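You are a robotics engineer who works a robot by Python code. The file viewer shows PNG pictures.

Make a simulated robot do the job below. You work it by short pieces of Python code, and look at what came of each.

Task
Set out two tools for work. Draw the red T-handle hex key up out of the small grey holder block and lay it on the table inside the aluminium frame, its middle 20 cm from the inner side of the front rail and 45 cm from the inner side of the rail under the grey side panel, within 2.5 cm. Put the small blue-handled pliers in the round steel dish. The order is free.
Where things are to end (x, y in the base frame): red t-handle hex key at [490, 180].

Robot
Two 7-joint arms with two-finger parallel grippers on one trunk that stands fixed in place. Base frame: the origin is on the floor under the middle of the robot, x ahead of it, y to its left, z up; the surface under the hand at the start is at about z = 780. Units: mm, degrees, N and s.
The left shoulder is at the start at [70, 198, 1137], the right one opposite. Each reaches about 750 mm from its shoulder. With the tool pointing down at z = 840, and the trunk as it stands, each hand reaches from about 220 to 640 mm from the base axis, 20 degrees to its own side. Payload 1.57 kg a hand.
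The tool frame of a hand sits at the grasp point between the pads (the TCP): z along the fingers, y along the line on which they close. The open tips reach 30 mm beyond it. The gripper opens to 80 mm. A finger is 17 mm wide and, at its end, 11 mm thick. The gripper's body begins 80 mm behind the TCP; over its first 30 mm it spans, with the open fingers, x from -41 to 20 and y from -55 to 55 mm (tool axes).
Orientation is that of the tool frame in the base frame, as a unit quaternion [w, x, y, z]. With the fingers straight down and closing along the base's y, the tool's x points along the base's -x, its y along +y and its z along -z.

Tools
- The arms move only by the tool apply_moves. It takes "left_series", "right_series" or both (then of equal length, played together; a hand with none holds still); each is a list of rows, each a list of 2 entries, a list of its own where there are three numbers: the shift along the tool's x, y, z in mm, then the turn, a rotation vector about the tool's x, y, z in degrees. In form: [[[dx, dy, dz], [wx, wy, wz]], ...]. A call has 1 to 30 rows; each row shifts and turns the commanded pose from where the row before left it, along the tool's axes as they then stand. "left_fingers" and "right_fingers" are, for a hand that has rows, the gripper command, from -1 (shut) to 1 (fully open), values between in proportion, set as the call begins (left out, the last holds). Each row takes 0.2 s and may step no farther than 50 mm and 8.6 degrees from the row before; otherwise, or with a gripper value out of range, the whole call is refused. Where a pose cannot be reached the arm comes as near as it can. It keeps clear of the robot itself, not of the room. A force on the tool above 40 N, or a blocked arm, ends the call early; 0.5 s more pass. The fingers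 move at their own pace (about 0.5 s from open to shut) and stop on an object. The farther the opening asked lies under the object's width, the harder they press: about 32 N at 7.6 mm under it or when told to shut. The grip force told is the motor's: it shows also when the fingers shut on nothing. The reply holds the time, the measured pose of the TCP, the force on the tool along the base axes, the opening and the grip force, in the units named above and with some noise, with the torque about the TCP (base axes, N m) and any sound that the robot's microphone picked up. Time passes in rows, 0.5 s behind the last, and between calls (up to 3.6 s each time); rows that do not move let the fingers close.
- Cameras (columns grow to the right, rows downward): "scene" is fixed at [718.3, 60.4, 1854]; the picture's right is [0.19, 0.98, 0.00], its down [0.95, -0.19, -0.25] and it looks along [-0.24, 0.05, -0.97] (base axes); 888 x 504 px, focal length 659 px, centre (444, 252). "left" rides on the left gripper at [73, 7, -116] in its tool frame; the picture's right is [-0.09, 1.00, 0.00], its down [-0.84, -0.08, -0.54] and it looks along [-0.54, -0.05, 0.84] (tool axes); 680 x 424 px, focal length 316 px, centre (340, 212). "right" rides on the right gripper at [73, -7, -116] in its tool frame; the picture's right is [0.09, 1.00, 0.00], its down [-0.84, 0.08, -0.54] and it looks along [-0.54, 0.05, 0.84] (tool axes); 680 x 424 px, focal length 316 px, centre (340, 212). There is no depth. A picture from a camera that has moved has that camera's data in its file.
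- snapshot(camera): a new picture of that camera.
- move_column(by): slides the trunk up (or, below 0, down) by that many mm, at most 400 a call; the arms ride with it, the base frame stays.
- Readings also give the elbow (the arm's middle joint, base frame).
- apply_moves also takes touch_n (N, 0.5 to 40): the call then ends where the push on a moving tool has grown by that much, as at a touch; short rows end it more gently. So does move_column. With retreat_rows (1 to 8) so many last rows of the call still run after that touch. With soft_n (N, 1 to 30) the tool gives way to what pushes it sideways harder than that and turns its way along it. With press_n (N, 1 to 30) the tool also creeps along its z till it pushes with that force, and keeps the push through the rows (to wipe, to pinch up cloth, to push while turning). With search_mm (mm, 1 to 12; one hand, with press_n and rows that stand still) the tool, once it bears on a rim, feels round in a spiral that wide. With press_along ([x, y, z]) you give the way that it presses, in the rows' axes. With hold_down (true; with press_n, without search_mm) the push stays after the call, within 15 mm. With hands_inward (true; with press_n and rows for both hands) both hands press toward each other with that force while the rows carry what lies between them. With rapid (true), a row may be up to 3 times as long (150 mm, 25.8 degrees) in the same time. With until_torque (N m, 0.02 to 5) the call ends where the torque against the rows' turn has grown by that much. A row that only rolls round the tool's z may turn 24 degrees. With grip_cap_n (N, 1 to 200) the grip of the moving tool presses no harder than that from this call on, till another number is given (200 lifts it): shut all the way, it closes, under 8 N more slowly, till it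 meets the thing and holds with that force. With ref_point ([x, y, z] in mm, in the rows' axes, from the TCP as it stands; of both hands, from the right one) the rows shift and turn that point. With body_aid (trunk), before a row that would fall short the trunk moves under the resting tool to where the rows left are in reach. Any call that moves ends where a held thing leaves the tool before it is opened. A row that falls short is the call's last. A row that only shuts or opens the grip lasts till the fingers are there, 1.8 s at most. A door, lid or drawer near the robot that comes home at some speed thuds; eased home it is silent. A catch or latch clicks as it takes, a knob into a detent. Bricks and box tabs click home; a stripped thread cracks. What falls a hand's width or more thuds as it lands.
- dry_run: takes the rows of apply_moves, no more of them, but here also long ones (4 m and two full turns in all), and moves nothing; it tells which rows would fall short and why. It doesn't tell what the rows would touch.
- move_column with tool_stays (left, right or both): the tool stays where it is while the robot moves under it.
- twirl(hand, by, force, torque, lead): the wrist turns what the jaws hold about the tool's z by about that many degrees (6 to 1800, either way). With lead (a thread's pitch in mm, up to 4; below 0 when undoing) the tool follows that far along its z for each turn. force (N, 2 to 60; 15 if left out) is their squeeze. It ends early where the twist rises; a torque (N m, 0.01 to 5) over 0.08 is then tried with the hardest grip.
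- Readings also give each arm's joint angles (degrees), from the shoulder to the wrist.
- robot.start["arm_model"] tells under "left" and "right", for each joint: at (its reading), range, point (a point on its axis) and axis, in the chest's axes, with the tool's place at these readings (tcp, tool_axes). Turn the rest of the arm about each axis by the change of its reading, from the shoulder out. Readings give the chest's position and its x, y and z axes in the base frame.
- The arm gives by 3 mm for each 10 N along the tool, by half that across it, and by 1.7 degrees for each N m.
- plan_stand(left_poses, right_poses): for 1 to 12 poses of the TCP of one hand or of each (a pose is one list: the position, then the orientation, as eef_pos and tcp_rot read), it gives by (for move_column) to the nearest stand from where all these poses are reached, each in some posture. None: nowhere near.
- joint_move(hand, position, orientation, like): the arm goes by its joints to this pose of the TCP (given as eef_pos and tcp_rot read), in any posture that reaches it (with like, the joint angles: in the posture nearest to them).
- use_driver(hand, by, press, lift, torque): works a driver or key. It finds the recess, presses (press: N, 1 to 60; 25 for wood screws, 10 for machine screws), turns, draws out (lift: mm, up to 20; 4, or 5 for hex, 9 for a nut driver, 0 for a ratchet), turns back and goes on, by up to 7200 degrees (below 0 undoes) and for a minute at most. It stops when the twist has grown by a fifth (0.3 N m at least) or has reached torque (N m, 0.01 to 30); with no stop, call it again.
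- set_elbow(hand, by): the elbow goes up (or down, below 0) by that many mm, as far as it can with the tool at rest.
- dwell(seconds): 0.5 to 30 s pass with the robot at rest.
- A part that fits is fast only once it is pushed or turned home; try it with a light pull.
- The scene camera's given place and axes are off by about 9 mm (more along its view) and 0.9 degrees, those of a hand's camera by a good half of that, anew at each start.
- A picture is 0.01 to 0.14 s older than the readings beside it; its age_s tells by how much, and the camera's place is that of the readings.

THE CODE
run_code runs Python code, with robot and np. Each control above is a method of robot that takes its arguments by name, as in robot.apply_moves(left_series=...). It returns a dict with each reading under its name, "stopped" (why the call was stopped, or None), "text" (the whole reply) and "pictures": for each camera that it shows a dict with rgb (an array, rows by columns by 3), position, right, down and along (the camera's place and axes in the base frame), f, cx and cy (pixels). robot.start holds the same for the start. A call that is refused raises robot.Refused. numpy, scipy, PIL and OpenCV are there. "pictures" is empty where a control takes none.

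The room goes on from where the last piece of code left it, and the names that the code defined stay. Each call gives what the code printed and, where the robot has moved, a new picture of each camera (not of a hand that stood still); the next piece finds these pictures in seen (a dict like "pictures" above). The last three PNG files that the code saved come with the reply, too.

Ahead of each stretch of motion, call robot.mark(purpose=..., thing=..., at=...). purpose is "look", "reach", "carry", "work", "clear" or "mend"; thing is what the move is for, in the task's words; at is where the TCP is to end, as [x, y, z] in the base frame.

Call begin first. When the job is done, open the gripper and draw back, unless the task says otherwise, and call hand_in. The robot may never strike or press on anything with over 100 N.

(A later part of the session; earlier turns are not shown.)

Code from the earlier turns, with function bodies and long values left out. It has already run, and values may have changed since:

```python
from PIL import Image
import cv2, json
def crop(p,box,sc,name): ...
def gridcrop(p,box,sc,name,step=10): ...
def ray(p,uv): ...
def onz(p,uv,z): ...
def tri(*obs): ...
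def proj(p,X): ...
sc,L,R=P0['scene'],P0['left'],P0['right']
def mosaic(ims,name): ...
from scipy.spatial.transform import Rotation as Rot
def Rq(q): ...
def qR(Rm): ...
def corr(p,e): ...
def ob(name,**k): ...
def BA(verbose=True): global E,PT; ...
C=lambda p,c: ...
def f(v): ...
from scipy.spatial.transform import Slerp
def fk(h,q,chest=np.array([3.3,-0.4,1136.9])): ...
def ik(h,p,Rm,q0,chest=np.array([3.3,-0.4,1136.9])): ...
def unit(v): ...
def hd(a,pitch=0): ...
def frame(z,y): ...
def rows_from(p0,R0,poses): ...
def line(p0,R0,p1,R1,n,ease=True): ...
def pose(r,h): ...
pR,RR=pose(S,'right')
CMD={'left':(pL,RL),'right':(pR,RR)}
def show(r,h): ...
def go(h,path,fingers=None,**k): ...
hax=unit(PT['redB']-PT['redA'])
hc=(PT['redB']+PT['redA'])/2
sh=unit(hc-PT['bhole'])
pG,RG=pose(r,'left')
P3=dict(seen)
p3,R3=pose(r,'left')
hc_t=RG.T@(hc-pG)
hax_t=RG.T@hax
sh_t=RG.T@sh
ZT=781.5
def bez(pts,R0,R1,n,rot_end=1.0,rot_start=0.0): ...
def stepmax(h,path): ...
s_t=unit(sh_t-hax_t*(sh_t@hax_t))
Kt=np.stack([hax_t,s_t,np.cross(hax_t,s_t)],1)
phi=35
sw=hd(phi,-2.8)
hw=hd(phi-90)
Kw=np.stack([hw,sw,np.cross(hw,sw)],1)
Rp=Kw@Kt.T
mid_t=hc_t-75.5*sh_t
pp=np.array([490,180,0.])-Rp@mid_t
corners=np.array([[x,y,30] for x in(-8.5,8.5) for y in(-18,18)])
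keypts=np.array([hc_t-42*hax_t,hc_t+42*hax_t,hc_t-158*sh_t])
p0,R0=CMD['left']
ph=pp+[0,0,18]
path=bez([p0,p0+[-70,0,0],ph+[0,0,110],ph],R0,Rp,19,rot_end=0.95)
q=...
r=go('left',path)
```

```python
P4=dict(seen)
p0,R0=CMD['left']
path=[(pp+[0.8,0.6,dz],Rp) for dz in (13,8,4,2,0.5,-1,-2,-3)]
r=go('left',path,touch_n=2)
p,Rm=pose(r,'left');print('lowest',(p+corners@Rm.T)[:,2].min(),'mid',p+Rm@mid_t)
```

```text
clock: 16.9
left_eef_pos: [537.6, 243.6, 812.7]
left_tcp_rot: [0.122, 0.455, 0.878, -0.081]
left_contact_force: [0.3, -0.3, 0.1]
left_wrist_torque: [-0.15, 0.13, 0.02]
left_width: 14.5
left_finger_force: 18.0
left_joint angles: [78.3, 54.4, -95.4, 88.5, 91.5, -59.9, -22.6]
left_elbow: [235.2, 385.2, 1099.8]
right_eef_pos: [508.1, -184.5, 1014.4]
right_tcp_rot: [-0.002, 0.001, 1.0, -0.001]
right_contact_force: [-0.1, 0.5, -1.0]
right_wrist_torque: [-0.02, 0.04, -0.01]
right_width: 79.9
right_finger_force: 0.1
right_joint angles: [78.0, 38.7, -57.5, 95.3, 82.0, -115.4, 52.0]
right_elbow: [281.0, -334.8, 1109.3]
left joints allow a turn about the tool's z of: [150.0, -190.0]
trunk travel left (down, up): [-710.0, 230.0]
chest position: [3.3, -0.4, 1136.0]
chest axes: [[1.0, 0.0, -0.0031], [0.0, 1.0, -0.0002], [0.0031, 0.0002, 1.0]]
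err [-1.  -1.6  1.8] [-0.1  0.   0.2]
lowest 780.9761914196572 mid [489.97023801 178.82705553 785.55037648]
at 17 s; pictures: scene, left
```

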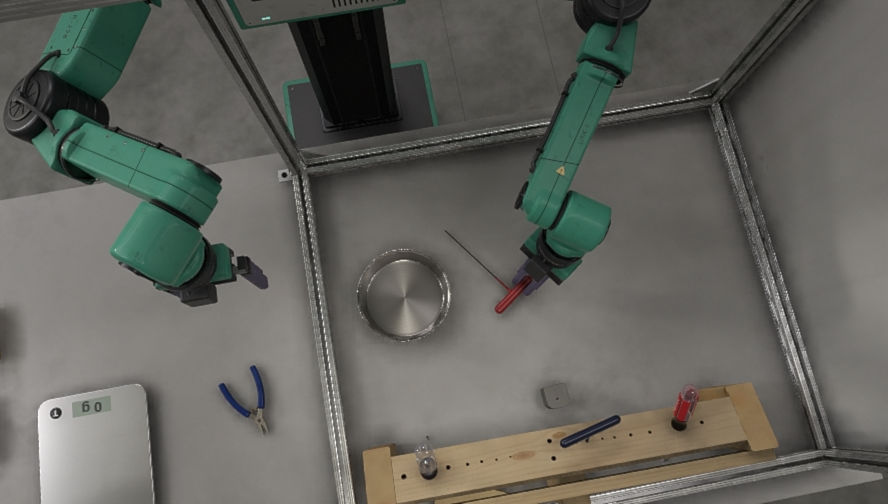

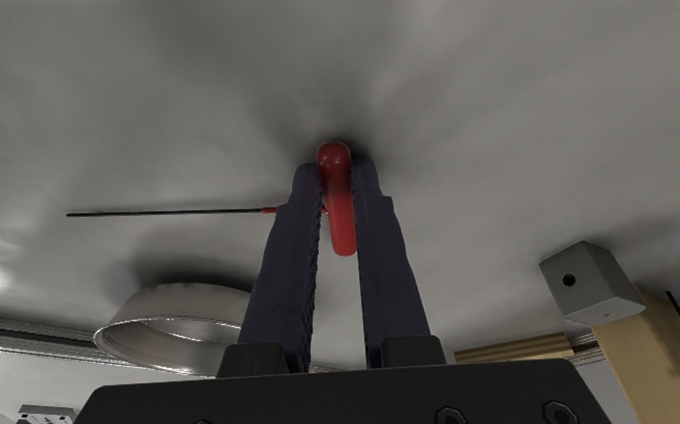

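```python
p0,R0=CMD['left'];pe=np.array([495,310,940.])
robot.mark(purpose='clear',thing='red T-handle hex key',at=pe.tolist())
r=go('left',[(p0,R0)]*2,fingers=-0.2)
r=go('left',bez([p0,p0+[0,0,80],pe],R0,R0,7))
```

```text
clock: 17.7
left_eef_pos: [537.6, 243.8, 812.3]
left_tcp_rot: [0.122, 0.455, 0.878, -0.081]
left_contact_force: [-0.3, 0.1, -0.2]
left_mean force: [0.19, -0.33, 0.45]
left_wrist_torque: [-0.01, -0.01, 0.0]
left_width: 32.5
left_finger_force: 0.0
left_joint angles: [78.3, 54.4, -95.4, 88.5, 91.4, -59.8, -22.6]
left_elbow: [235.2, 385.2, 1099.8]
right_eef_pos: [508.0, -184.3, 1014.5]
right_tcp_rot: [-0.002, 0.001, 1.0, -0.001]
right_contact_force: [0.4, 0.8, 0.3]
right_mean force: [-0.25, -0.27, 0.2]
right_wrist_torque: [-0.01, -0.03, 0.03]
right_width: 79.9
right_finger_force: 0.1
right_joint angles: [78.0, 38.7, -57.5, 95.3, 82.0, -115.4, 52.0]
right_elbow: [281.0, -334.8, 1109.3]
left joints allow a turn about the tool's z of: [150.0, -190.0]
trunk travel left (down, up): [-710.0, 230.0]
chest position: [3.2, -0.3, 1136.0]
chest axes: [[1.0, 0.0, -0.003], [0.0, 1.0, -0.0004], [0.003, 0.0004, 1.0]]
err [-1.  -1.4  1.4] [-0.1  0.   0.2]
clock: 19.7
left_eef_pos: [494.3, 307.9, 939.9]
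left_tcp_rot: [0.122, 0.455, 0.878, -0.081]
left_contact_force: [-0.2, 0.6, -0.3]
left_wrist_torque: [-0.01, 0.03, 0.0]
left_width: 32.5
left_finger_force: 0.0
left_joint angles: [91.3, 72.5, -88.8, 102.1, 99.5, -77.8, -25.9]
left_elbow: [172.3, 428.4, 1140.2]
right_eef_pos: [508.4, -184.2, 1014.3]
right_tcp_rot: [-0.002, 0.001, 1.0, -0.001]
right_contact_force: [0.2, 0.5, -0.6]
right_wrist_torque: [0.01, 0.02, 0.0]
right_width: 79.9
right_finger_force: 0.1
right_joint angles: [77.9, 38.7, -57.6, 95.2, 82.0, -115.3, 52.0]
right_elbow: [281.0, -334.8, 1109.3]
left joints allow a turn about the tool's z of: [140.0, -200.0]
trunk travel left (down, up): [-710.0, 230.0]
chest position: [3.3, -0.2, 1136.5]
chest axes: [[1.0, 0.0, -0.0031], [0.0, 1.0, -0.0005], [0.0031, 0.0005, 1.0]]
err [-0.7 -2.1 -0.1] [-0.1  0.   0.2]
at 20 s; pictures: scene, left
```

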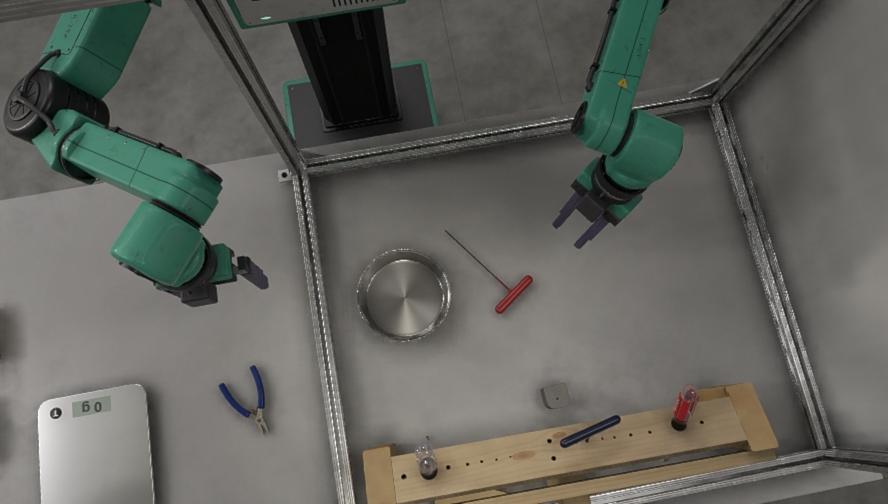

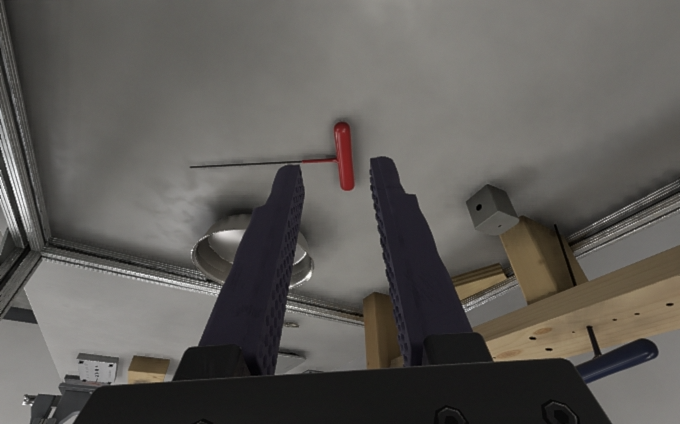

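```python
P5=dict(seen);ZT=781
for c,tip,top in [('scene',(445.5,230.5),(517,297.5)),('left',(190,167),(352,157.5))]:
    a=onz(C(P5[c],c),tip,ZT+1);b=onz(C(P5[c],c),top,ZT+6);print(c,a.round(),b.round(),((a+b)/2).round(1))
scc,Rc=C(sc,'scene'),C(R,'right')
def ortho(p,c,z,ang,half=70,k=5):
    u=hd(ang);v=hd(ang+90);a=np.arange(-half*k,half*k)/k
    X=np.array([c[0],c[1],z])+a[None,:,None]*v+a[:,None,None]*u
    uv=proj(p,X)-0.5
    im=cv2.remap(np.asarray(p['rgb']).astype(np.uint8),uv[...,0].astype('f'),uv[...,1].astype('f'),cv2.INTER_CUBIC)
    for i in range(0,2*half*k,10*k):
        for j in range(0,2*half*k,10*k): cv2.circle(im,(i,j),1,(255,255,0),-1)
    cv2.circle(im,(half*k,half*k),3,(255,0,0),-1)
    return Image.fromarray(im)
cpl=np.array([641,-227.]);apl=19.6
mosaic([ortho(scc,cpl,787,apl),ortho(Rc,cpl,787,apl)],'a.png')
post=np.array([277,-97.])
def clear(q):
    pts=fk('right',q)[2][[1,3,5]][:,:2];out=[]
    for a,b in zip(pts[:-1],pts[1:]):
        t=np.clip((post-a)@(b-a)/((b-a)@(b-a)),0,1);out.append(round(float(np.linalg.norm(a+t*(b-a)-post))))
    return out
def toolR(head,tilt): return frame(hd(head,90-tilt),hd(head+90))
for tilt in (12,15,20):
  for hd2 in (50,70,90):
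    Ra=toolR(apl,tilt);Rb=toolR(hd2,tilt)
    a=np.r_[cpl,ZT+3]-30*Ra[:,2];b=np.array([524.5,43,795])-30*Rb[:,2]
    path=bez([pR,a+[0,0,120],a],RR,Ra,10)+bez([a,a+[0,0,130],b+[0,0,130],b],Ra,Rb,20)
    q=np.array(r['right_joint angles']);cl=[]
    for i,(p_,R_) in enumerate(path):
        q,e=ik('right',p_,R_,q);cl.append(min(clear(q)))
        if i==9: qa=q
    print(tilt,hd2,qa.round(),q.round(),min(cl),fk('right',q)[2][[3,5]].round().tolist(),robot.dry_run(right_series=rows_from(pR,RR,path))['text'])
```

```text
scene [421. 130. 782.] [557. 225. 787.] [489.  177.4 784.5]
left [423. 132. 782.] [559. 228. 787.] [491.  180.1 784.5]
12 50 [ 69.  21. -71.  43.  68. -72.   1.] [ 65.  11. -79.  79.  62. -79.  16.] 97 [[299.0, -220.0, 1036.0], [492.0, 5.0, 1030.0]] every row is in reach
12 70 [ 69.  21. -71.  43.  68. -72.   1.] [ 66.  11. -79.  75.  68. -78.  -8.] 102 [[302.0, -218.0, 1042.0], [507.0, -4.0, 1030.0]] every row is in reach
12 90 [ 69.  21. -71.  43.  68. -72.   1.] [ 68.   8. -78.  69.  73. -79. -32.] 100 [[305.0, -207.0, 1049.0], [524.0, -7.0, 1030.0]] every row is in reach
15 50 [ 66.  26. -70.  53.  67. -70.   4.] [ 63.  14. -79.  83.  60. -76.  17.] 101 [[295.0, -233.0, 1031.0], [485.0, -5.0, 1027.0]] every row is in reach
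15 70 [ 66.  26. -70.  53.  67. -70.   4.] [ 65.  13. -78.  79.  67. -76.  -8.] 107 [[298.0, -230.0, 1037.0], [503.0, -15.0, 1027.0]] every row is in reach
15 90 [ 66.  26. -70.  53.  67. -70.   4.] [ 67.  10. -77.  71.  74. -78. -33.] 107 [[303.0, -217.0, 1045.0], [524.0, -19.0, 1027.0]] every row is in reach
20 50 [ 62.  32. -68.  63.  64. -65.   9.] [ 61.  18. -79.  89.  56. -72.  19.] 105 [[287.0, -252.0, 1023.0], [472.0, -20.0, 1021.0]] every row is in reach
20 70 [ 62.  32. -68.  63.  64. -65.   9.] [ 63.  18. -77.  84.  67. -71.  -8.] 116 [[292.0, -249.0, 1030.0], [496.0, -34.0, 1021.0]] every row is in reach
20 90 [ 62.  32. -68.  63.  64. -65.   9.] [ 65.  14. -75.  74.  76. -74. -35.] 117 [[299.0, -232.0, 1039.0], [524.0, -39.0, 1021.0]] every row is in reach
at 20 s; pictures: scene, a.png
```

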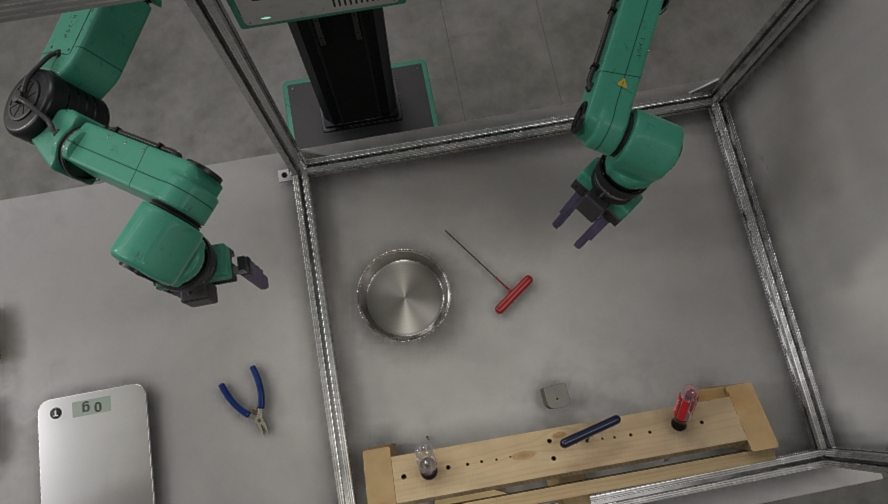

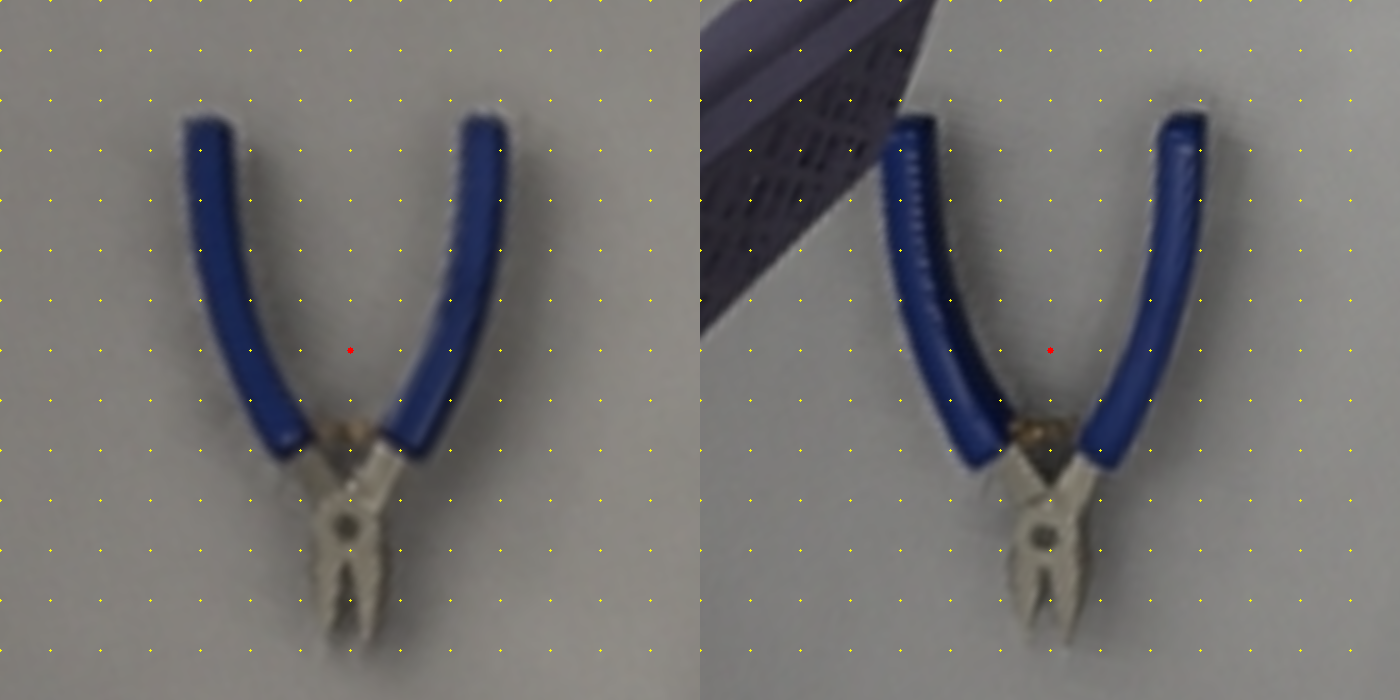

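```python
TILT=18;Ra=toolR(apl,TILT)
cpl=np.array([641,-227.])-0.8*hd(apl+90)[:2]
def tcp_for(c,Rm,zlow):
    p=np.r_[c,0]-27*Rm[:,2]
    p[2]=zlow-(np.array([[x,0,30] for x in(-8.5,8.5)])@Rm.T)[:,2].min();return p
ga=tcp_for(cpl,Ra,ZT+1);prea=ga-45*Ra[:,2]
path=bez([pR,prea-70*Ra[:,2],prea],RR,Ra,9);print(stepmax('right',path),ga)
robot.mark(purpose='reach',thing='small blue-handled pliers',at=ga.round().tolist())
r=go('right',path,fingers=1)
```

```text
[29.4  3.8] [ 633.40834367 -230.55247233  813.15833994]
clock: 22.7
left_eef_pos: [494.1, 307.7, 939.9]
left_tcp_rot: [0.122, 0.455, 0.878, -0.081]
left_contact_force: [-0.4, 0.6, -0.1]
left_wrist_torque: [0.02, 0.0, -0.02]
left_width: 32.5
left_finger_force: 0.2
left_joint angles: [91.4, 72.5, -88.7, 102.1, 99.6, -78.0, -25.8]
left_elbow: [173.0, 425.9, 1138.1]
right_eef_pos: [620.3, -236.5, 857.6]
right_tcp_rot: [0.155, -0.168, 0.973, 0.027]
right_contact_force: [-0.2, -0.2, 0.3]
right_wrist_torque: [-0.01, -0.03, -0.01]
right_width: 79.9
right_finger_force: 0.1
right_joint angles: [67.8, 39.1, -70.7, 73.2, 68.4, -71.6, 12.3]
right_elbow: [267.0, -335.0, 1065.0]
right joints allow a turn about the tool's z of: [200.0, -180.0]
trunk travel left (down, up): [-710.0, 230.0]
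chest position: [4.5, 0.8, 1136.2]
chest axes: [[1.0, 0.0, -0.003], [0.0, 1.0, -0.0004], [0.003, 0.0004, 1.0]]
err [-0.  -1.3  1.6] [ 0.1 -0.1 -0. ]
at 23 s; pictures: scene, right
```

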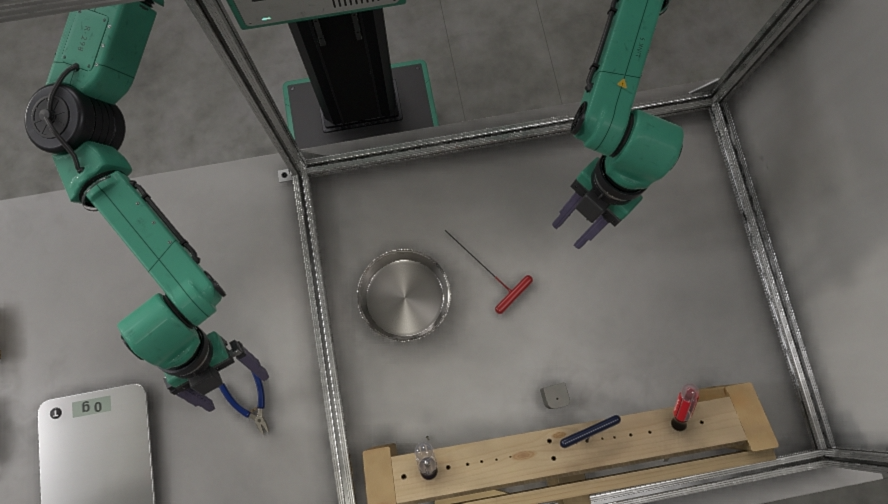

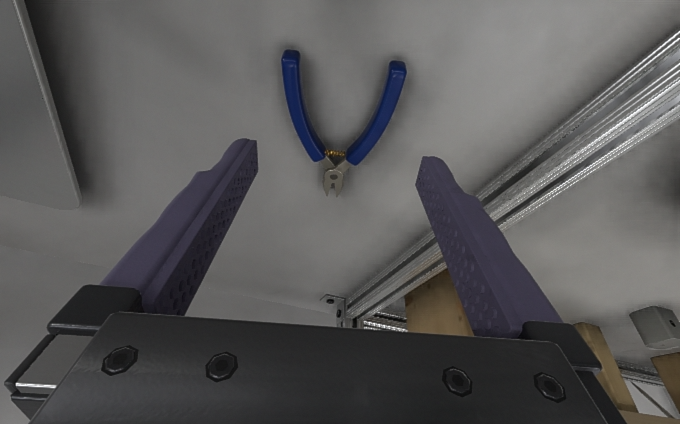

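```python
P6=dict(seen);R6=P6['right']
mosaic([ortho(C(R6,'right'),cpl,787,apl),gridcrop(R6,(270,40,420,205),5,None)],'a.png')
print(tri((C(R6,'right'),(333.3,177)),(scc,(259.3,420.3)),(Rc,(303.3,216.4)),(C(L,'left'),(47.2,248.6))))
print(onz(C(R6,'right'),(292,50),ZT),onz(C(R6,'right'),(398,61),ZT))
```

```text
(array([ 675. , -216.6,  788.5]), [1.8, 1.3, 1.1, 0.5])
[ 607.55597203 -271.95103259  781.        ] [ 588.81783122 -220.01721931  781.        ]
at 23 s; pictures: a.png
```

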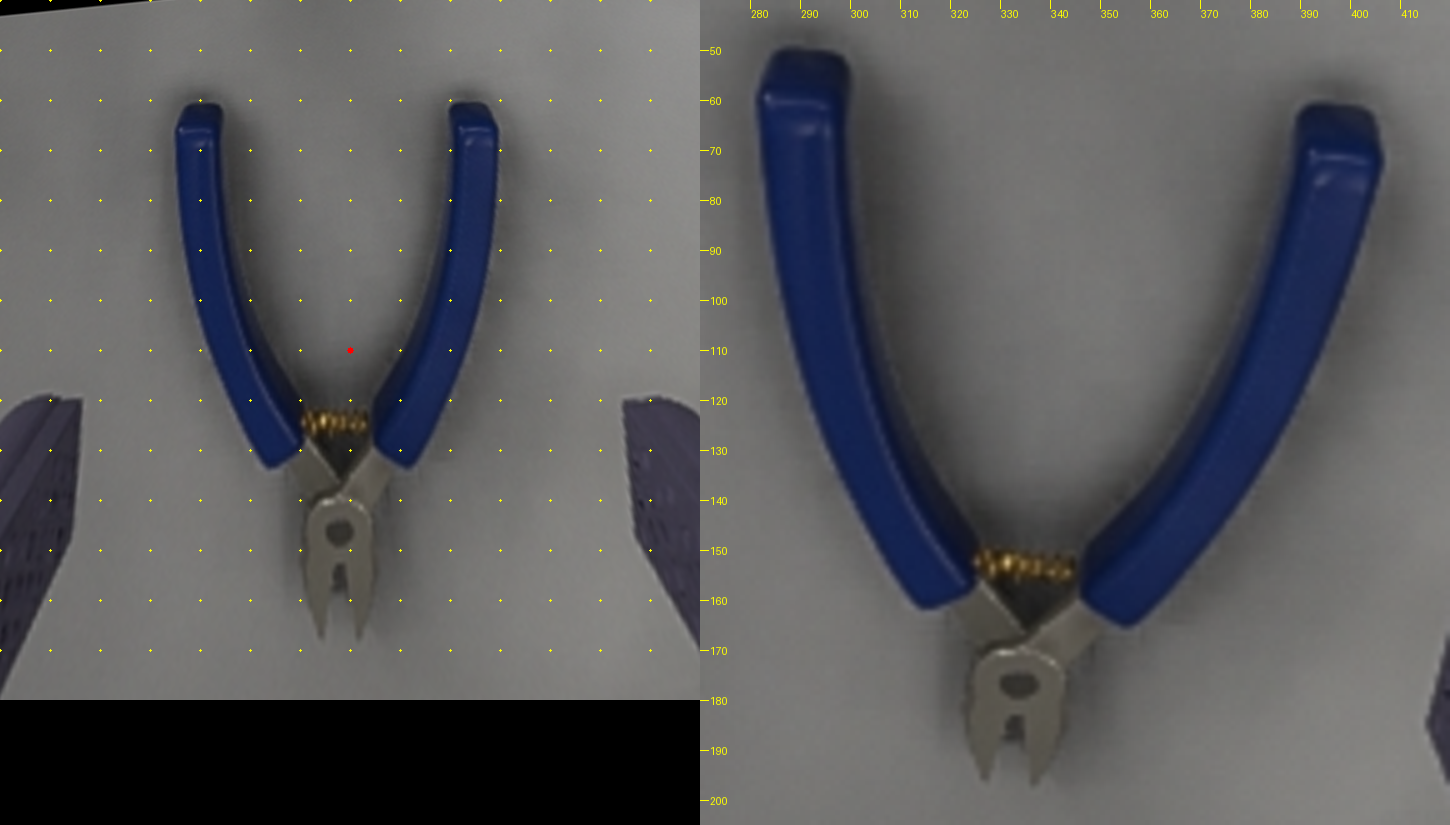

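```python
cpl=cpl-2.2*hd(apl+90)[:2]
ga=tcp_for(cpl-1*hd(apl)[:2],Ra,ZT-0.2)+[0,1,0]
robot.mark(purpose='reach',thing='small blue-handled pliers',at=ga.round().tolist())
path=[(ga-d*Ra[:,2],Ra) for d in (35,22,11,5,2,0)]
r=go('right',path,touch_n=3,fingers=0.85)
p,Rm=pose(r,'right');print('lowest',(p+corners@Rm.T)[:,2].min())
if not r['stopped']:
    r=go('right',[CMD['right']]*2,fingers=-1,grip_cap_n=16)
```

```text
clock: 25.2
left_eef_pos: [493.8, 307.7, 940.1]
left_tcp_rot: [0.122, 0.455, 0.879, -0.079]
left_contact_force: [0.2, -0.4, 0.2]
left_wrist_torque: [0.0, -0.01, 0.02]
left_width: 32.5
left_finger_force: 0.2
left_joint angles: [91.4, 72.5, -88.7, 102.2, 99.6, -78.0, -25.8]
left_elbow: [173.0, 425.9, 1138.1]
right_eef_pos: [631.1, -233.4, 820.4]
right_tcp_rot: [0.155, -0.168, 0.973, 0.027]
right_contact_force: [-0.7, -0.6, 0.1]
right_wrist_torque: [0.0, 0.0, 0.01]
right_width: 73.6
right_finger_force: 0.1
right_joint angles: [65.8, 33.7, -71.6, 64.0, 67.3, -66.9, 9.0]
right_elbow: [277.6, -314.4, 1056.0]
right joints allow a turn about the tool's z of: [170.0, -180.0]
trunk travel left (down, up): [-710.0, 230.0]
chest position: [4.2, 0.8, 1136.2]
chest axes: [[1.0, 0.0, -0.0027], [0.0, 1.0, -0.0005], [0.0027, 0.0005, 1.0]]
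stopped in row 6 (right hand): the force on the tool changed by as much as was asked; the commanded pose now lies on the row's line, as far along as the tool got
err [-2.1 -1.4  8.4] [ 0.1 -0.1 -0. ]
lowest 789.2356158354397
at 25 s; pictures: scene, right
```

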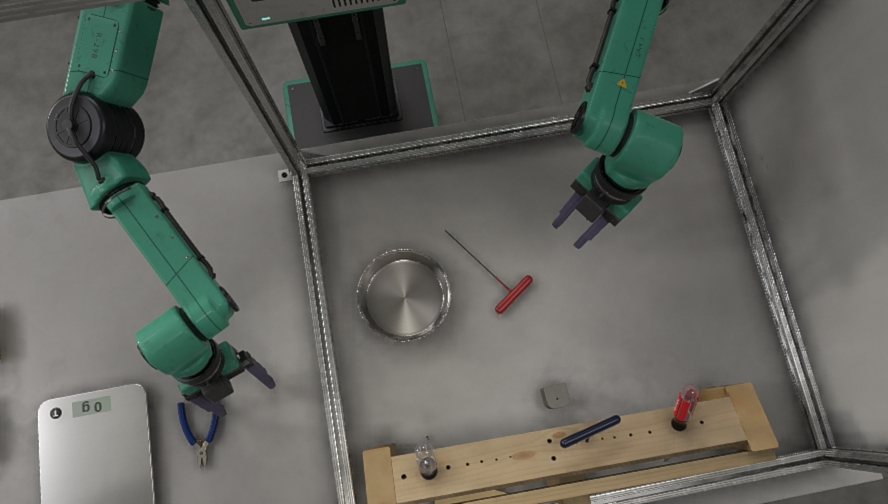

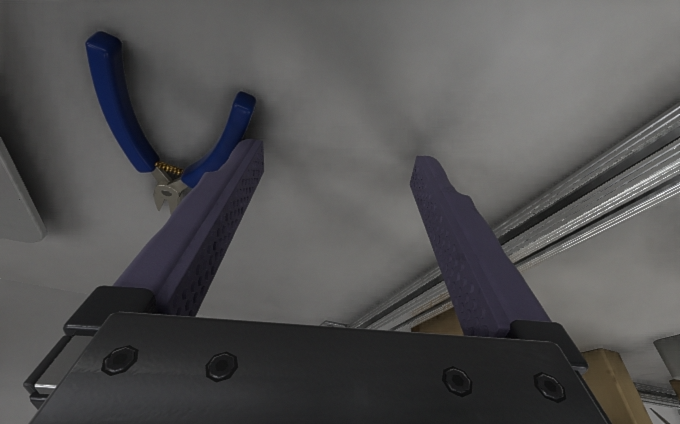

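```python
P7={c:robot.snapshot(camera=c)['pictures'][c] for c in('scene','right')}
s7,R7=C(P7['scene'],'scene'),C(P7['right'],'right')
print(tri((s7,(202,451)),(R7,(165,193))),onz(s7,(202,451),788),onz(R7,(165,193),788))
e1=onz(R7,(100,42),790);e2=onz(R7,(244,104),790);pv=onz(R7,(165,193),788)
m=(e1+e2)/2;d=unit((pv-m)[:2]);a2=np.degrees(np.arctan2(d[1],d[0]));c2=pv[:2]-36*d;print(e1,e2,a2,c2)
mosaic([ortho(s7,c2,788,a2),ortho(R7,c2,788,a2)],'a.png')
gridcrop(P7['scene'],(20,300,360,504),4,'b.png',20)
for uv in [(146,392),(151,450),(155,500)]: print('scale edge',onz(s7,uv,795).round())
dif=np.abs(P7['scene']['rgb'].astype(int)-P6['scene']['rgb'].astype(int));Image.fromarray(np.clip(dif*3,0,255).astype(np.uint8)).save('c.png')
```

```text
(array([ 703.9, -309.7,  788. ]), [1.2, 1.2]) [ 703.899973   -308.36784465  788.        ] [ 704.50047449 -310.93901517  788.        ]
[ 621.93810739 -334.02112119  790.        ] [ 624.21928232 -281.05138746  790.        ] -2.393099854288109 [ 668.53187132 -309.43582333]
scale edge [ 599. -384.  795.]
scale edge [ 688. -383.  795.]
scale edge [ 762. -383.  795.]
at 25 s; pictures: a.png, b.png, c.png
```

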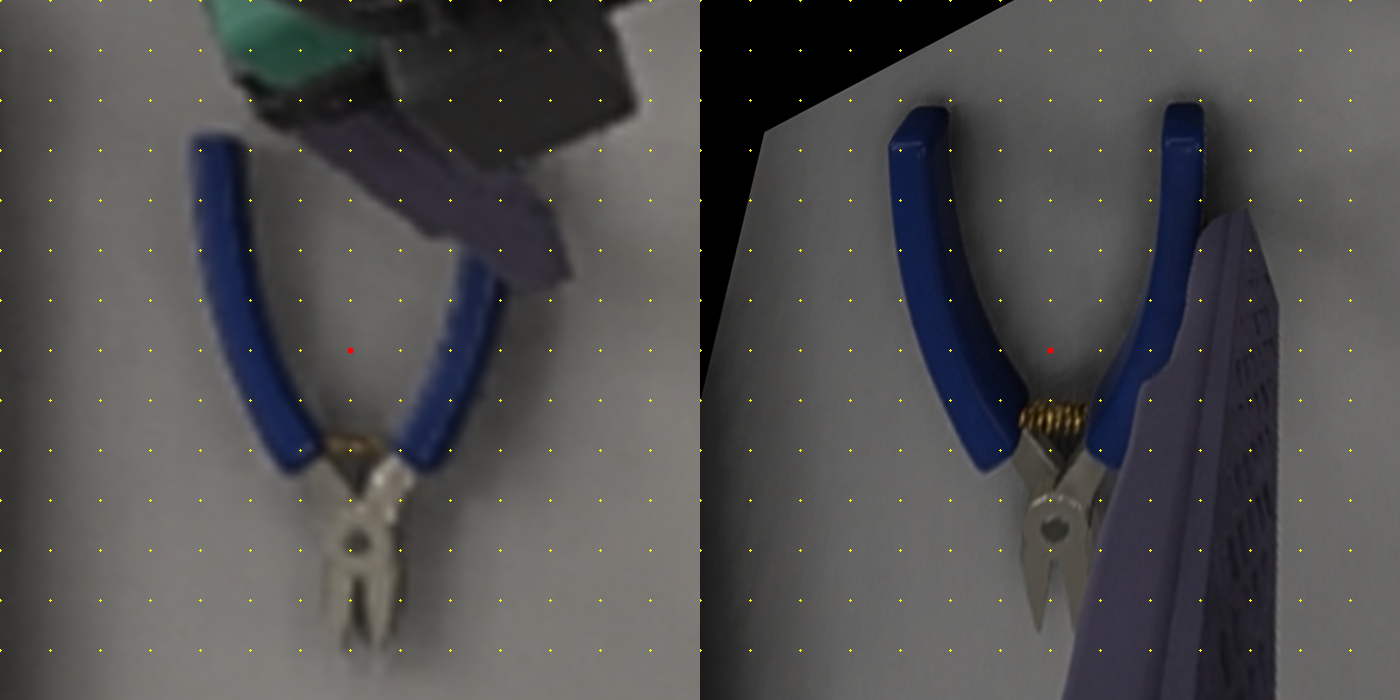

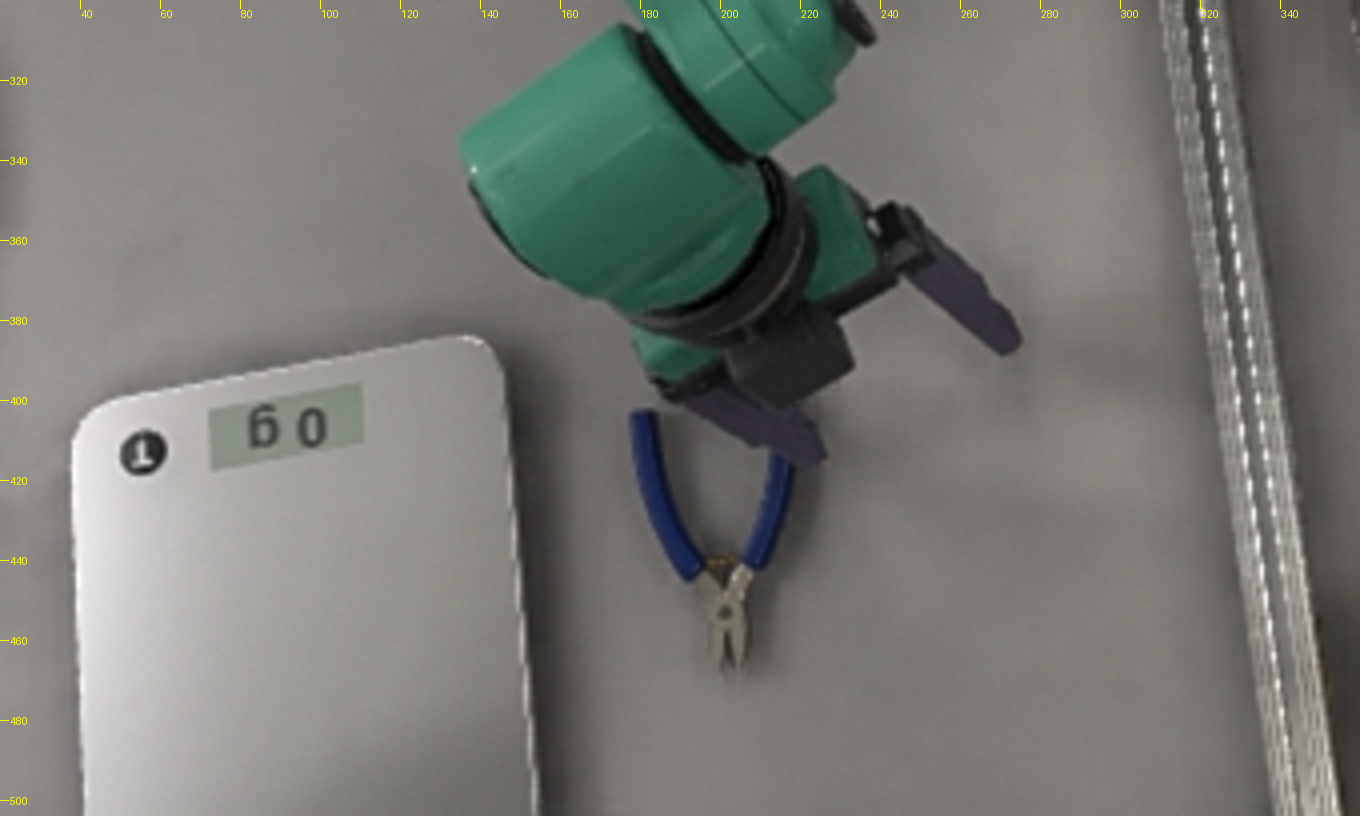

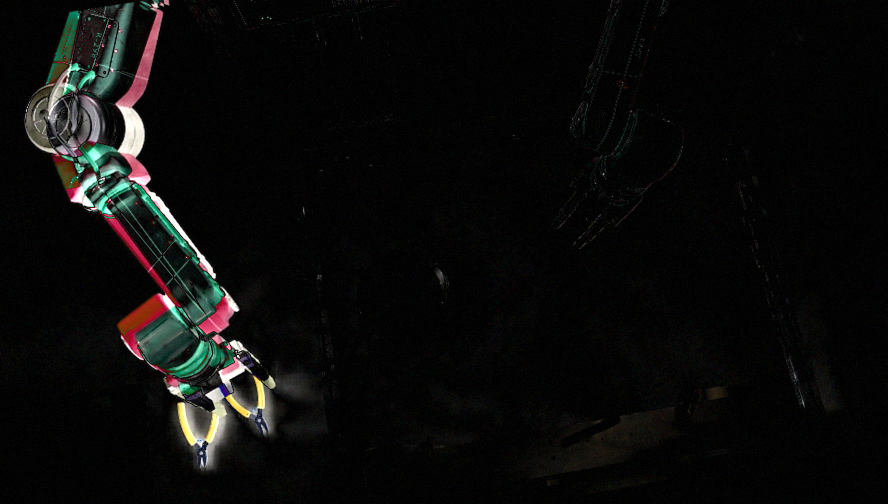

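```python
cpl=np.array([669.3,-308.5]);apl=-2.2;TILT=24;Ra=toolR(apl,TILT)
ga=tcp_for(cpl-1*hd(apl)[:2],Ra,ZT-0.2)+[0,1,0];prea=ga-25*Ra[:,2]
p0,R0=CMD['right']
path=bez([p0,p0+[-6,4,40],prea-25*Ra[:,2],prea],R0,Ra,9,rot_start=0.12)
t=robot.dry_run(right_series=rows_from(p0,R0,path+[(ga,Ra)]))['text'];print(t,stepmax('right',path))
if t.startswith('every'):
    robot.mark(purpose='mend',thing='small blue-handled pliers',at=ga.round().tolist())
    r=go('right',path)
```

```text
every row is in reach [14.5  3.7]
clock: 27.5
left_eef_pos: [494.3, 307.8, 939.8]
left_tcp_rot: [0.121, 0.455, 0.879, -0.08]
left_contact_force: [-0.5, 0.0, 0.6]
left_wrist_torque: [0.03, 0.01, 0.0]
left_width: 32.5
left_finger_force: 0.0
left_joint angles: [91.4, 72.5, -88.7, 102.2, 99.6, -78.0, -25.8]
left_elbow: [173.0, 425.9, 1138.1]
right_eef_pos: [648.4, -305.7, 833.9]
right_tcp_rot: [0.208, 0.015, 0.978, -0.002]
right_contact_force: [0.2, 0.0, 0.2]
right_wrist_torque: [-0.02, 0.04, -0.01]
right_width: 73.6
right_finger_force: 0.0
right_joint angles: [64.0, 38.4, -68.7, 63.3, 59.4, -63.0, 26.8]
right_elbow: [265.0, -333.0, 1052.5]
right joints allow a turn about the tool's z of: [180.0, -200.0]
trunk travel left (down, up): [-710.0, 230.0]
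chest position: [4.7, 0.9, 1136.2]
chest axes: [[1.0, 0.0, -0.0032], [0.0, 1.0, -0.0005], [0.0032, 0.0005, 1.0]]
err [ 1.2  0.9 -0.6] [ 0.1 -0.   0.5]
at 28 s; pictures: scene, right
```

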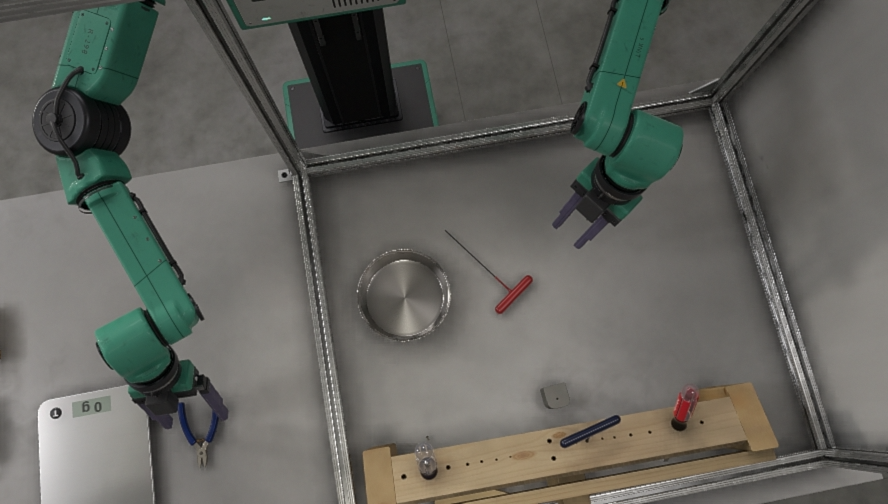

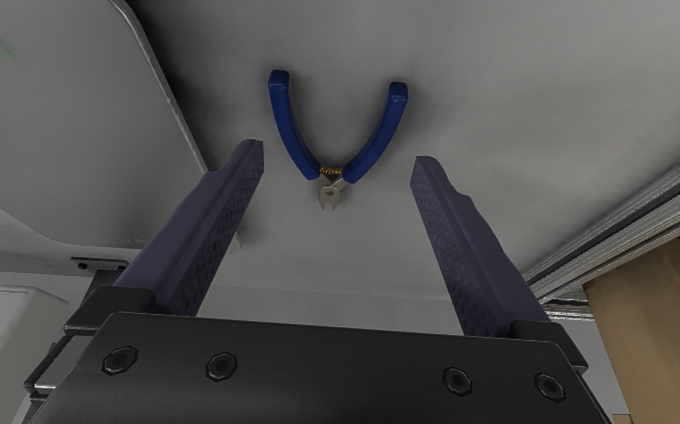

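```python
P8=dict(seen);R8=C(P8['right'],'right')
pv=onz(R8,(330,193.3),788.5);print(pv)
cpl=pv[:2]-35.5*hd(apl)[:2]
CMD['right']=(pose(r,'right')[0],Ra)
ga=tcp_for(cpl-1*hd(apl)[:2],Ra,ZT+0.6)
def bluec(p,z=787):
    im=np.asarray(p['rgb']).astype(int);m=(im[...,2]>2*im[...,0]+10)&(im[...,2]>45)
    v,u=np.nonzero(m);return np.mean([onz(C(p,'right'),(a+.5,b+.5),z) for a,b in zip(u[::20],v[::20])],0)
b0=bluec(P8['right'])
robot.mark(purpose='reach',thing='small blue-handled pliers',at=ga.round().tolist())
r=go('right',[(ga-d*Ra[:,2],Ra) for d in (14,6,2,0)],touch_n=3)
p,Rm=pose(r,'right');print('lowest',(p+corners@Rm.T)[:,2].min())
pic=r['pictures'].get('right') or robot.snapshot(camera='right')['pictures']['right']
b1=bluec(pic);print(b0,b1)
if np.linalg.norm(b1-b0)<8 and p[2]<ga[2]+3:
    r=go('right',[CMD['right']]*2,fingers=-1,grip_cap_n=16)
```

```text
[ 708.22069876 -311.02304055  788.5       ]
clock: 29.0
left_eef_pos: [494.1, 307.7, 939.9]
left_tcp_rot: [0.121, 0.455, 0.879, -0.08]
left_contact_force: [0.1, 0.5, -0.1]
left_wrist_torque: [-0.01, 0.02, -0.01]
left_width: 32.5
left_finger_force: 0.0
left_joint angles: [91.4, 72.5, -88.7, 102.2, 99.6, -78.0, -25.8]
left_elbow: [173.0, 425.9, 1138.1]
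right_eef_pos: [660.7, -309.5, 811.4]
right_tcp_rot: [0.208, 0.015, 0.978, -0.002]
right_contact_force: [-0.4, -0.1, 0.9]
right_wrist_torque: [0.0, -0.02, -0.02]
right_width: 73.6
right_finger_force: 0.2
right_joint angles: [64.6, 32.2, -69.4, 51.3, 60.6, -58.9, 21.6]
right_elbow: [280.0, -311.2, 1049.1]
right joints allow a turn about the tool's z of: [160.0, -200.0]
trunk travel left (down, up): [-710.0, 230.0]
chest position: [4.6, 0.7, 1136.2]
chest axes: [[1.0, 0.0, -0.0031], [0.0, 1.0, -0.0004], [0.0031, 0.0004, 1.0]]
err [-0.1 -0.3 -1.1] [ 0.1 -0.   0.5]
lowest 780.4954371950555
[ 656.62577728 -309.58104009  787.        ] [ 655.71822543 -308.4287066   787.        ]
clock: 31.1
left_eef_pos: [494.1, 307.6, 940.0]
left_tcp_rot: [0.122, 0.456, 0.878, -0.08]
left_contact_force: [-0.3, 0.2, 0.5]
left_mean force: [-0.12, 0.01, 0.05]
left_wrist_torque: [-0.01, 0.02, -0.02]
left_width: 32.5
left_finger_force: 0.1
left_joint angles: [91.4, 72.5, -88.7, 102.2, 99.6, -78.0, -25.8]
left_elbow: [173.0, 425.9, 1138.1]
right_eef_pos: [660.6, -309.5, 811.2]
right_tcp_rot: [0.207, 0.019, 0.978, -0.006]
right_contact_force: [0.9, 0.2, -0.2]
right_mean force: [-0.07, -0.08, 0.05]
right_wrist_torque: [0.0, -0.01, -0.04]
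right_width: 40.5
right_finger_force: 14.9
right_joint angles: [64.6, 32.1, -69.4, 51.4, 60.1, -59.1, 22.4]
right_elbow: [280.0, -311.2, 1049.1]
right joints allow a turn about the tool's z of: [160.0, -200.0]
trunk travel left (down, up): [-710.0, 230.0]
chest position: [4.5, 0.7, 1136.2]
chest axes: [[1.0, 0.0, -0.003], [0.0, 1.0, -0.0003], [0.003, 0.0003, 1.0]]
heard: thud
err [-0.2 -0.3 -1.3] [-0.2  0.1 -0.1]
at 31 s; pictures: scene, right
```

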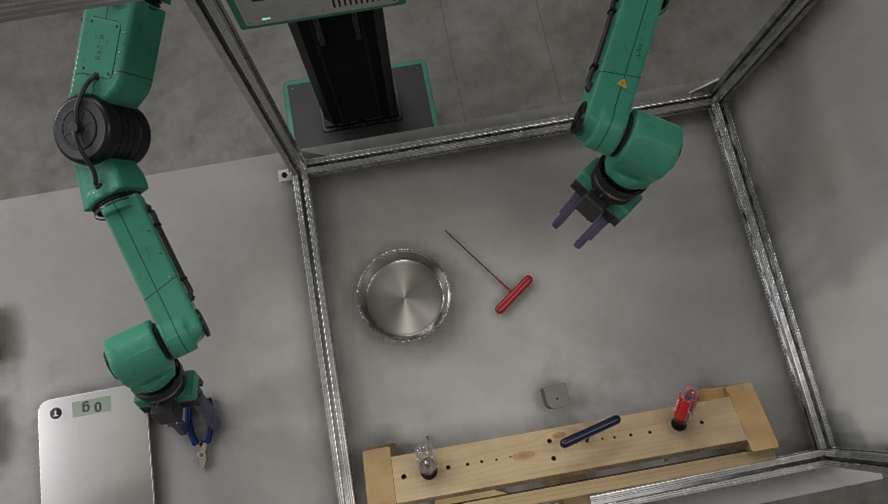

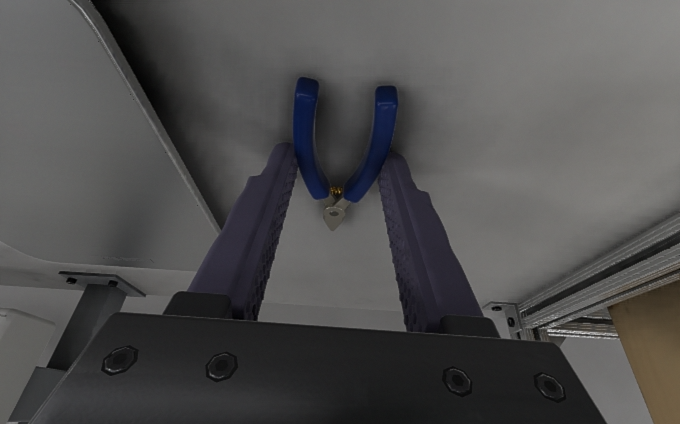

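```python
P9=dict(seen);p9,R9=pose(r,'right');R9c=C(P9['right'],'right')
pv=onz(R9c,(334,213),788);tp=onz(R9c,(332,231),787);en=(onz(R9c,(307,94),790)+onz(R9c,(386,102),790))/2
print(pv,tp,en,onz(C(P9['scene'],'scene'),(201.5,454),788))
cen=pv-35.5*hd(apl);cen[2]=ZT-0.5
cen_t=R9.T@(cen-p9);print(cen_t)
DISH=np.array([524.6,43.2,791.5])
Rb=toolR(60,TILT);gb=DISH-Rb@cen_t;hb=gb+[0,0,45]
p0,R0=CMD['right']
pathc=bez([p0,p0+[-25,0,125],hb+[10,-40,85],hb],R0,Rb,20,rot_start=0.08,rot_end=0.97)
q=np.array(r['right_joint angles'])
for p_,R_ in pathc+[(gb,Rb)]:
    q,e=ik('right',p_,R_,q);print((p_+R_@cen_t).round(),clear(q),fk('right',q)[2][[3,5]].round().tolist())
t=robot.dry_run(right_series=rows_from(p0,R0,pathc+[(gb,Rb)]))['text'];print(t,stepmax('right',pathc))
if t.startswith('every'):
    robot.mark(purpose='carry',thing='small blue-handled pliers',at=gb.round().tolist())
    r=go('right',pathc[:13])
```

```text
[ 710.07169184 -311.48691626  788.        ] [ 733.97557955 -312.14655937  787.        ] [ 626.62608137 -309.14609915  790.        ] [ 708.21943134 -309.56044384  788.        ]
[-0.36894508  0.05032473 33.74434688]
[ 673. -309.  792.] [187, 213] [[279.0, -310.0, 1052.0], [573.0, -305.0, 1015.0]]
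[ 669. -306.  805.] [193, 222] [[274.0, -320.0, 1055.0], [569.0, -302.0, 1028.0]]
[ 663. -299.  820.] [199, 230] [[269.0, -330.0, 1058.0], [564.0, -297.0, 1042.0]]
[ 657. -287.  835.] [204, 237] [[264.0, -339.0, 1061.0], [557.0, -290.0, 1057.0]]
[ 648. -270.  848.] [208, 239] [[260.0, -346.0, 1064.0], [549.0, -280.0, 1071.0]]
[ 639. -251.  860.] [210, 238] [[257.0, -351.0, 1066.0], [541.0, -267.0, 1083.0]]
[ 629. -228.  870.] [211, 234] [[255.0, -354.0, 1068.0], [532.0, -252.0, 1092.0]]
[ 619. -203.  878.] [212, 226] [[255.0, -355.0, 1069.0], [524.0, -234.0, 1100.0]]
[ 608. -177.  884.] [211, 217] [[256.0, -354.0, 1069.0], [516.0, -216.0, 1106.0]]
[ 597. -151.  888.] [209, 206] [[258.0, -350.0, 1068.0], [509.0, -196.0, 1110.0]]
[ 587. -124.  890.] [207, 194] [[262.0, -345.0, 1067.0], [502.0, -176.0, 1112.0]]
[576. -97. 890.] [203, 182] [[266.0, -339.0, 1066.0], [496.0, -156.0, 1112.0]]
[566. -71. 888.] [199, 171] [[271.0, -330.0, 1064.0], [491.0, -136.0, 1111.0]]
[557. -46. 885.] [193, 160] [[276.0, -321.0, 1061.0], [486.0, -116.0, 1108.0]]
[548. -24. 880.] [188, 150] [[280.0, -312.0, 1059.0], [482.0, -98.0, 1103.0]]
[541.  -3. 873.] [182, 141] [[284.0, -302.0, 1055.0], [480.0, -82.0, 1096.0]]
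[534.  14. 865.] [176, 134] [[287.0, -293.0, 1052.0], [478.0, -67.0, 1087.0]]
[529.  28. 855.] [170, 128] [[289.0, -285.0, 1048.0], [477.0, -56.0, 1078.0]]
[526.  38. 845.] [166, 124] [[290.0, -278.0, 1045.0], [476.0, -48.0, 1068.0]]
[525.  43. 836.] [164, 121] [[290.0, -274.0, 1041.0], [475.0, -43.0, 1059.0]]
[525.  43. 792.] [162, 116] [[283.0, -270.0, 1025.0], [475.0, -43.0, 1014.0]]
every row is in reach [28.   4.5]
clock: 34.3
left_eef_pos: [494.2, 307.8, 939.8]
left_tcp_rot: [0.122, 0.456, 0.878, -0.08]
left_contact_force: [0.4, 0.7, 1.0]
left_wrist_torque: [-0.02, 0.01, 0.01]
left_width: 32.5
left_finger_force: 0.1
left_joint angles: [91.5, 72.4, -88.7, 102.1, 99.6, -78.1, -25.8]
left_elbow: [173.0, 425.9, 1138.1]
right_eef_pos: [554.5, -81.1, 920.4]
right_tcp_rot: [0.192, -0.34, 0.918, 0.071]
right_contact_force: [0.5, -0.5, -0.3]
right_wrist_torque: [0.0, -0.03, 0.01]
right_width: 40.5
right_finger_force: 15.3
right_joint angles: [68.1, 38.5, -69.2, 101.9, 67.1, -77.2, 18.3]
right_elbow: [273.0, -334.2, 1063.5]
right joints allow a turn about the tool's z of: [190.0, -190.0]
trunk travel left (down, up): [-710.0, 230.0]
chest position: [3.1, 0.6, 1134.6]
chest axes: [[1.0, 0.0, -0.003], [0.0, 1.0, -0.0005], [0.003, 0.0005, 1.0]]
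err [-1.1 -0.8  1.3] [-0.3  0.3  0.1]
at 34 s; pictures: scene, right
```

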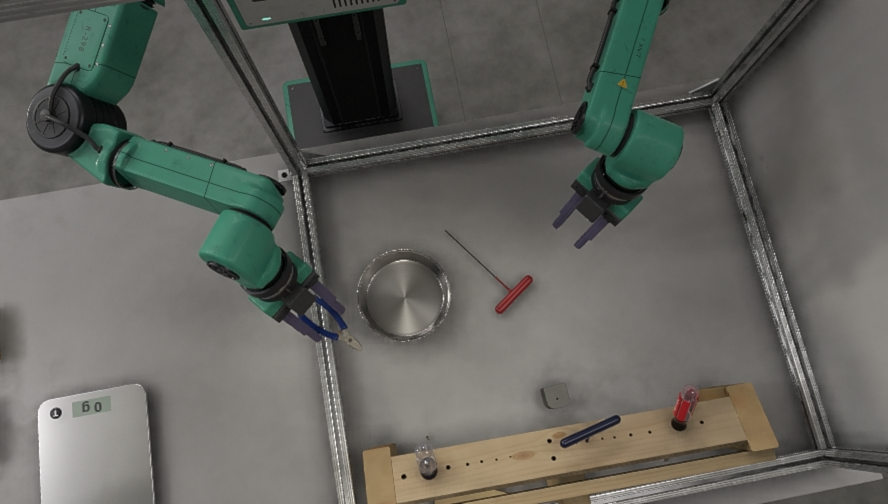

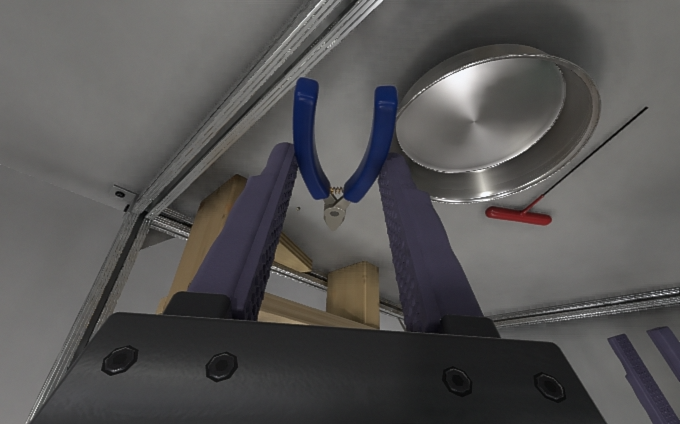

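```python
P10=dict(seen);print(onz(C(P10['right'],'right'),(474.5,121.5),791.5))
r=go('right',pathc[13:])
```

```text
[524.20550701  38.68355642 791.5       ]
clock: 36.2
left_eef_pos: [494.2, 308.3, 939.7]
left_tcp_rot: [0.122, 0.456, 0.878, -0.08]
left_contact_force: [0.3, -0.6, -0.3]
left_wrist_torque: [0.01, 0.02, -0.02]
left_width: 32.5
left_finger_force: 0.0
left_joint angles: [91.4, 72.5, -88.7, 102.1, 99.6, -78.1, -25.8]
left_elbow: [173.0, 425.9, 1138.1]
right_eef_pos: [515.7, 31.8, 866.3]
right_tcp_rot: [0.177, -0.488, 0.848, 0.103]
right_contact_force: [0.8, 0.1, -0.8]
right_wrist_torque: [-0.02, 0.02, -0.02]
right_width: 40.5
right_finger_force: 14.9
right_joint angles: [65.4, 24.8, -76.7, 97.1, 64.4, -71.3, 9.3]
right_elbow: [290.7, -278.5, 1043.0]
right joints allow a turn about the tool's z of: [190.0, -180.0]
trunk travel left (down, up): [-710.0, 230.0]
chest position: [4.1, 0.5, 1135.6]
chest axes: [[1.0, 0.0, -0.003], [0.0, 1.0, -0.0011], [0.003, 0.0011, 1.0]]
err [-1.9  0.8 -0.9] [-0.3  0.3 -0.1]
at 36 s; pictures: scene, right
```

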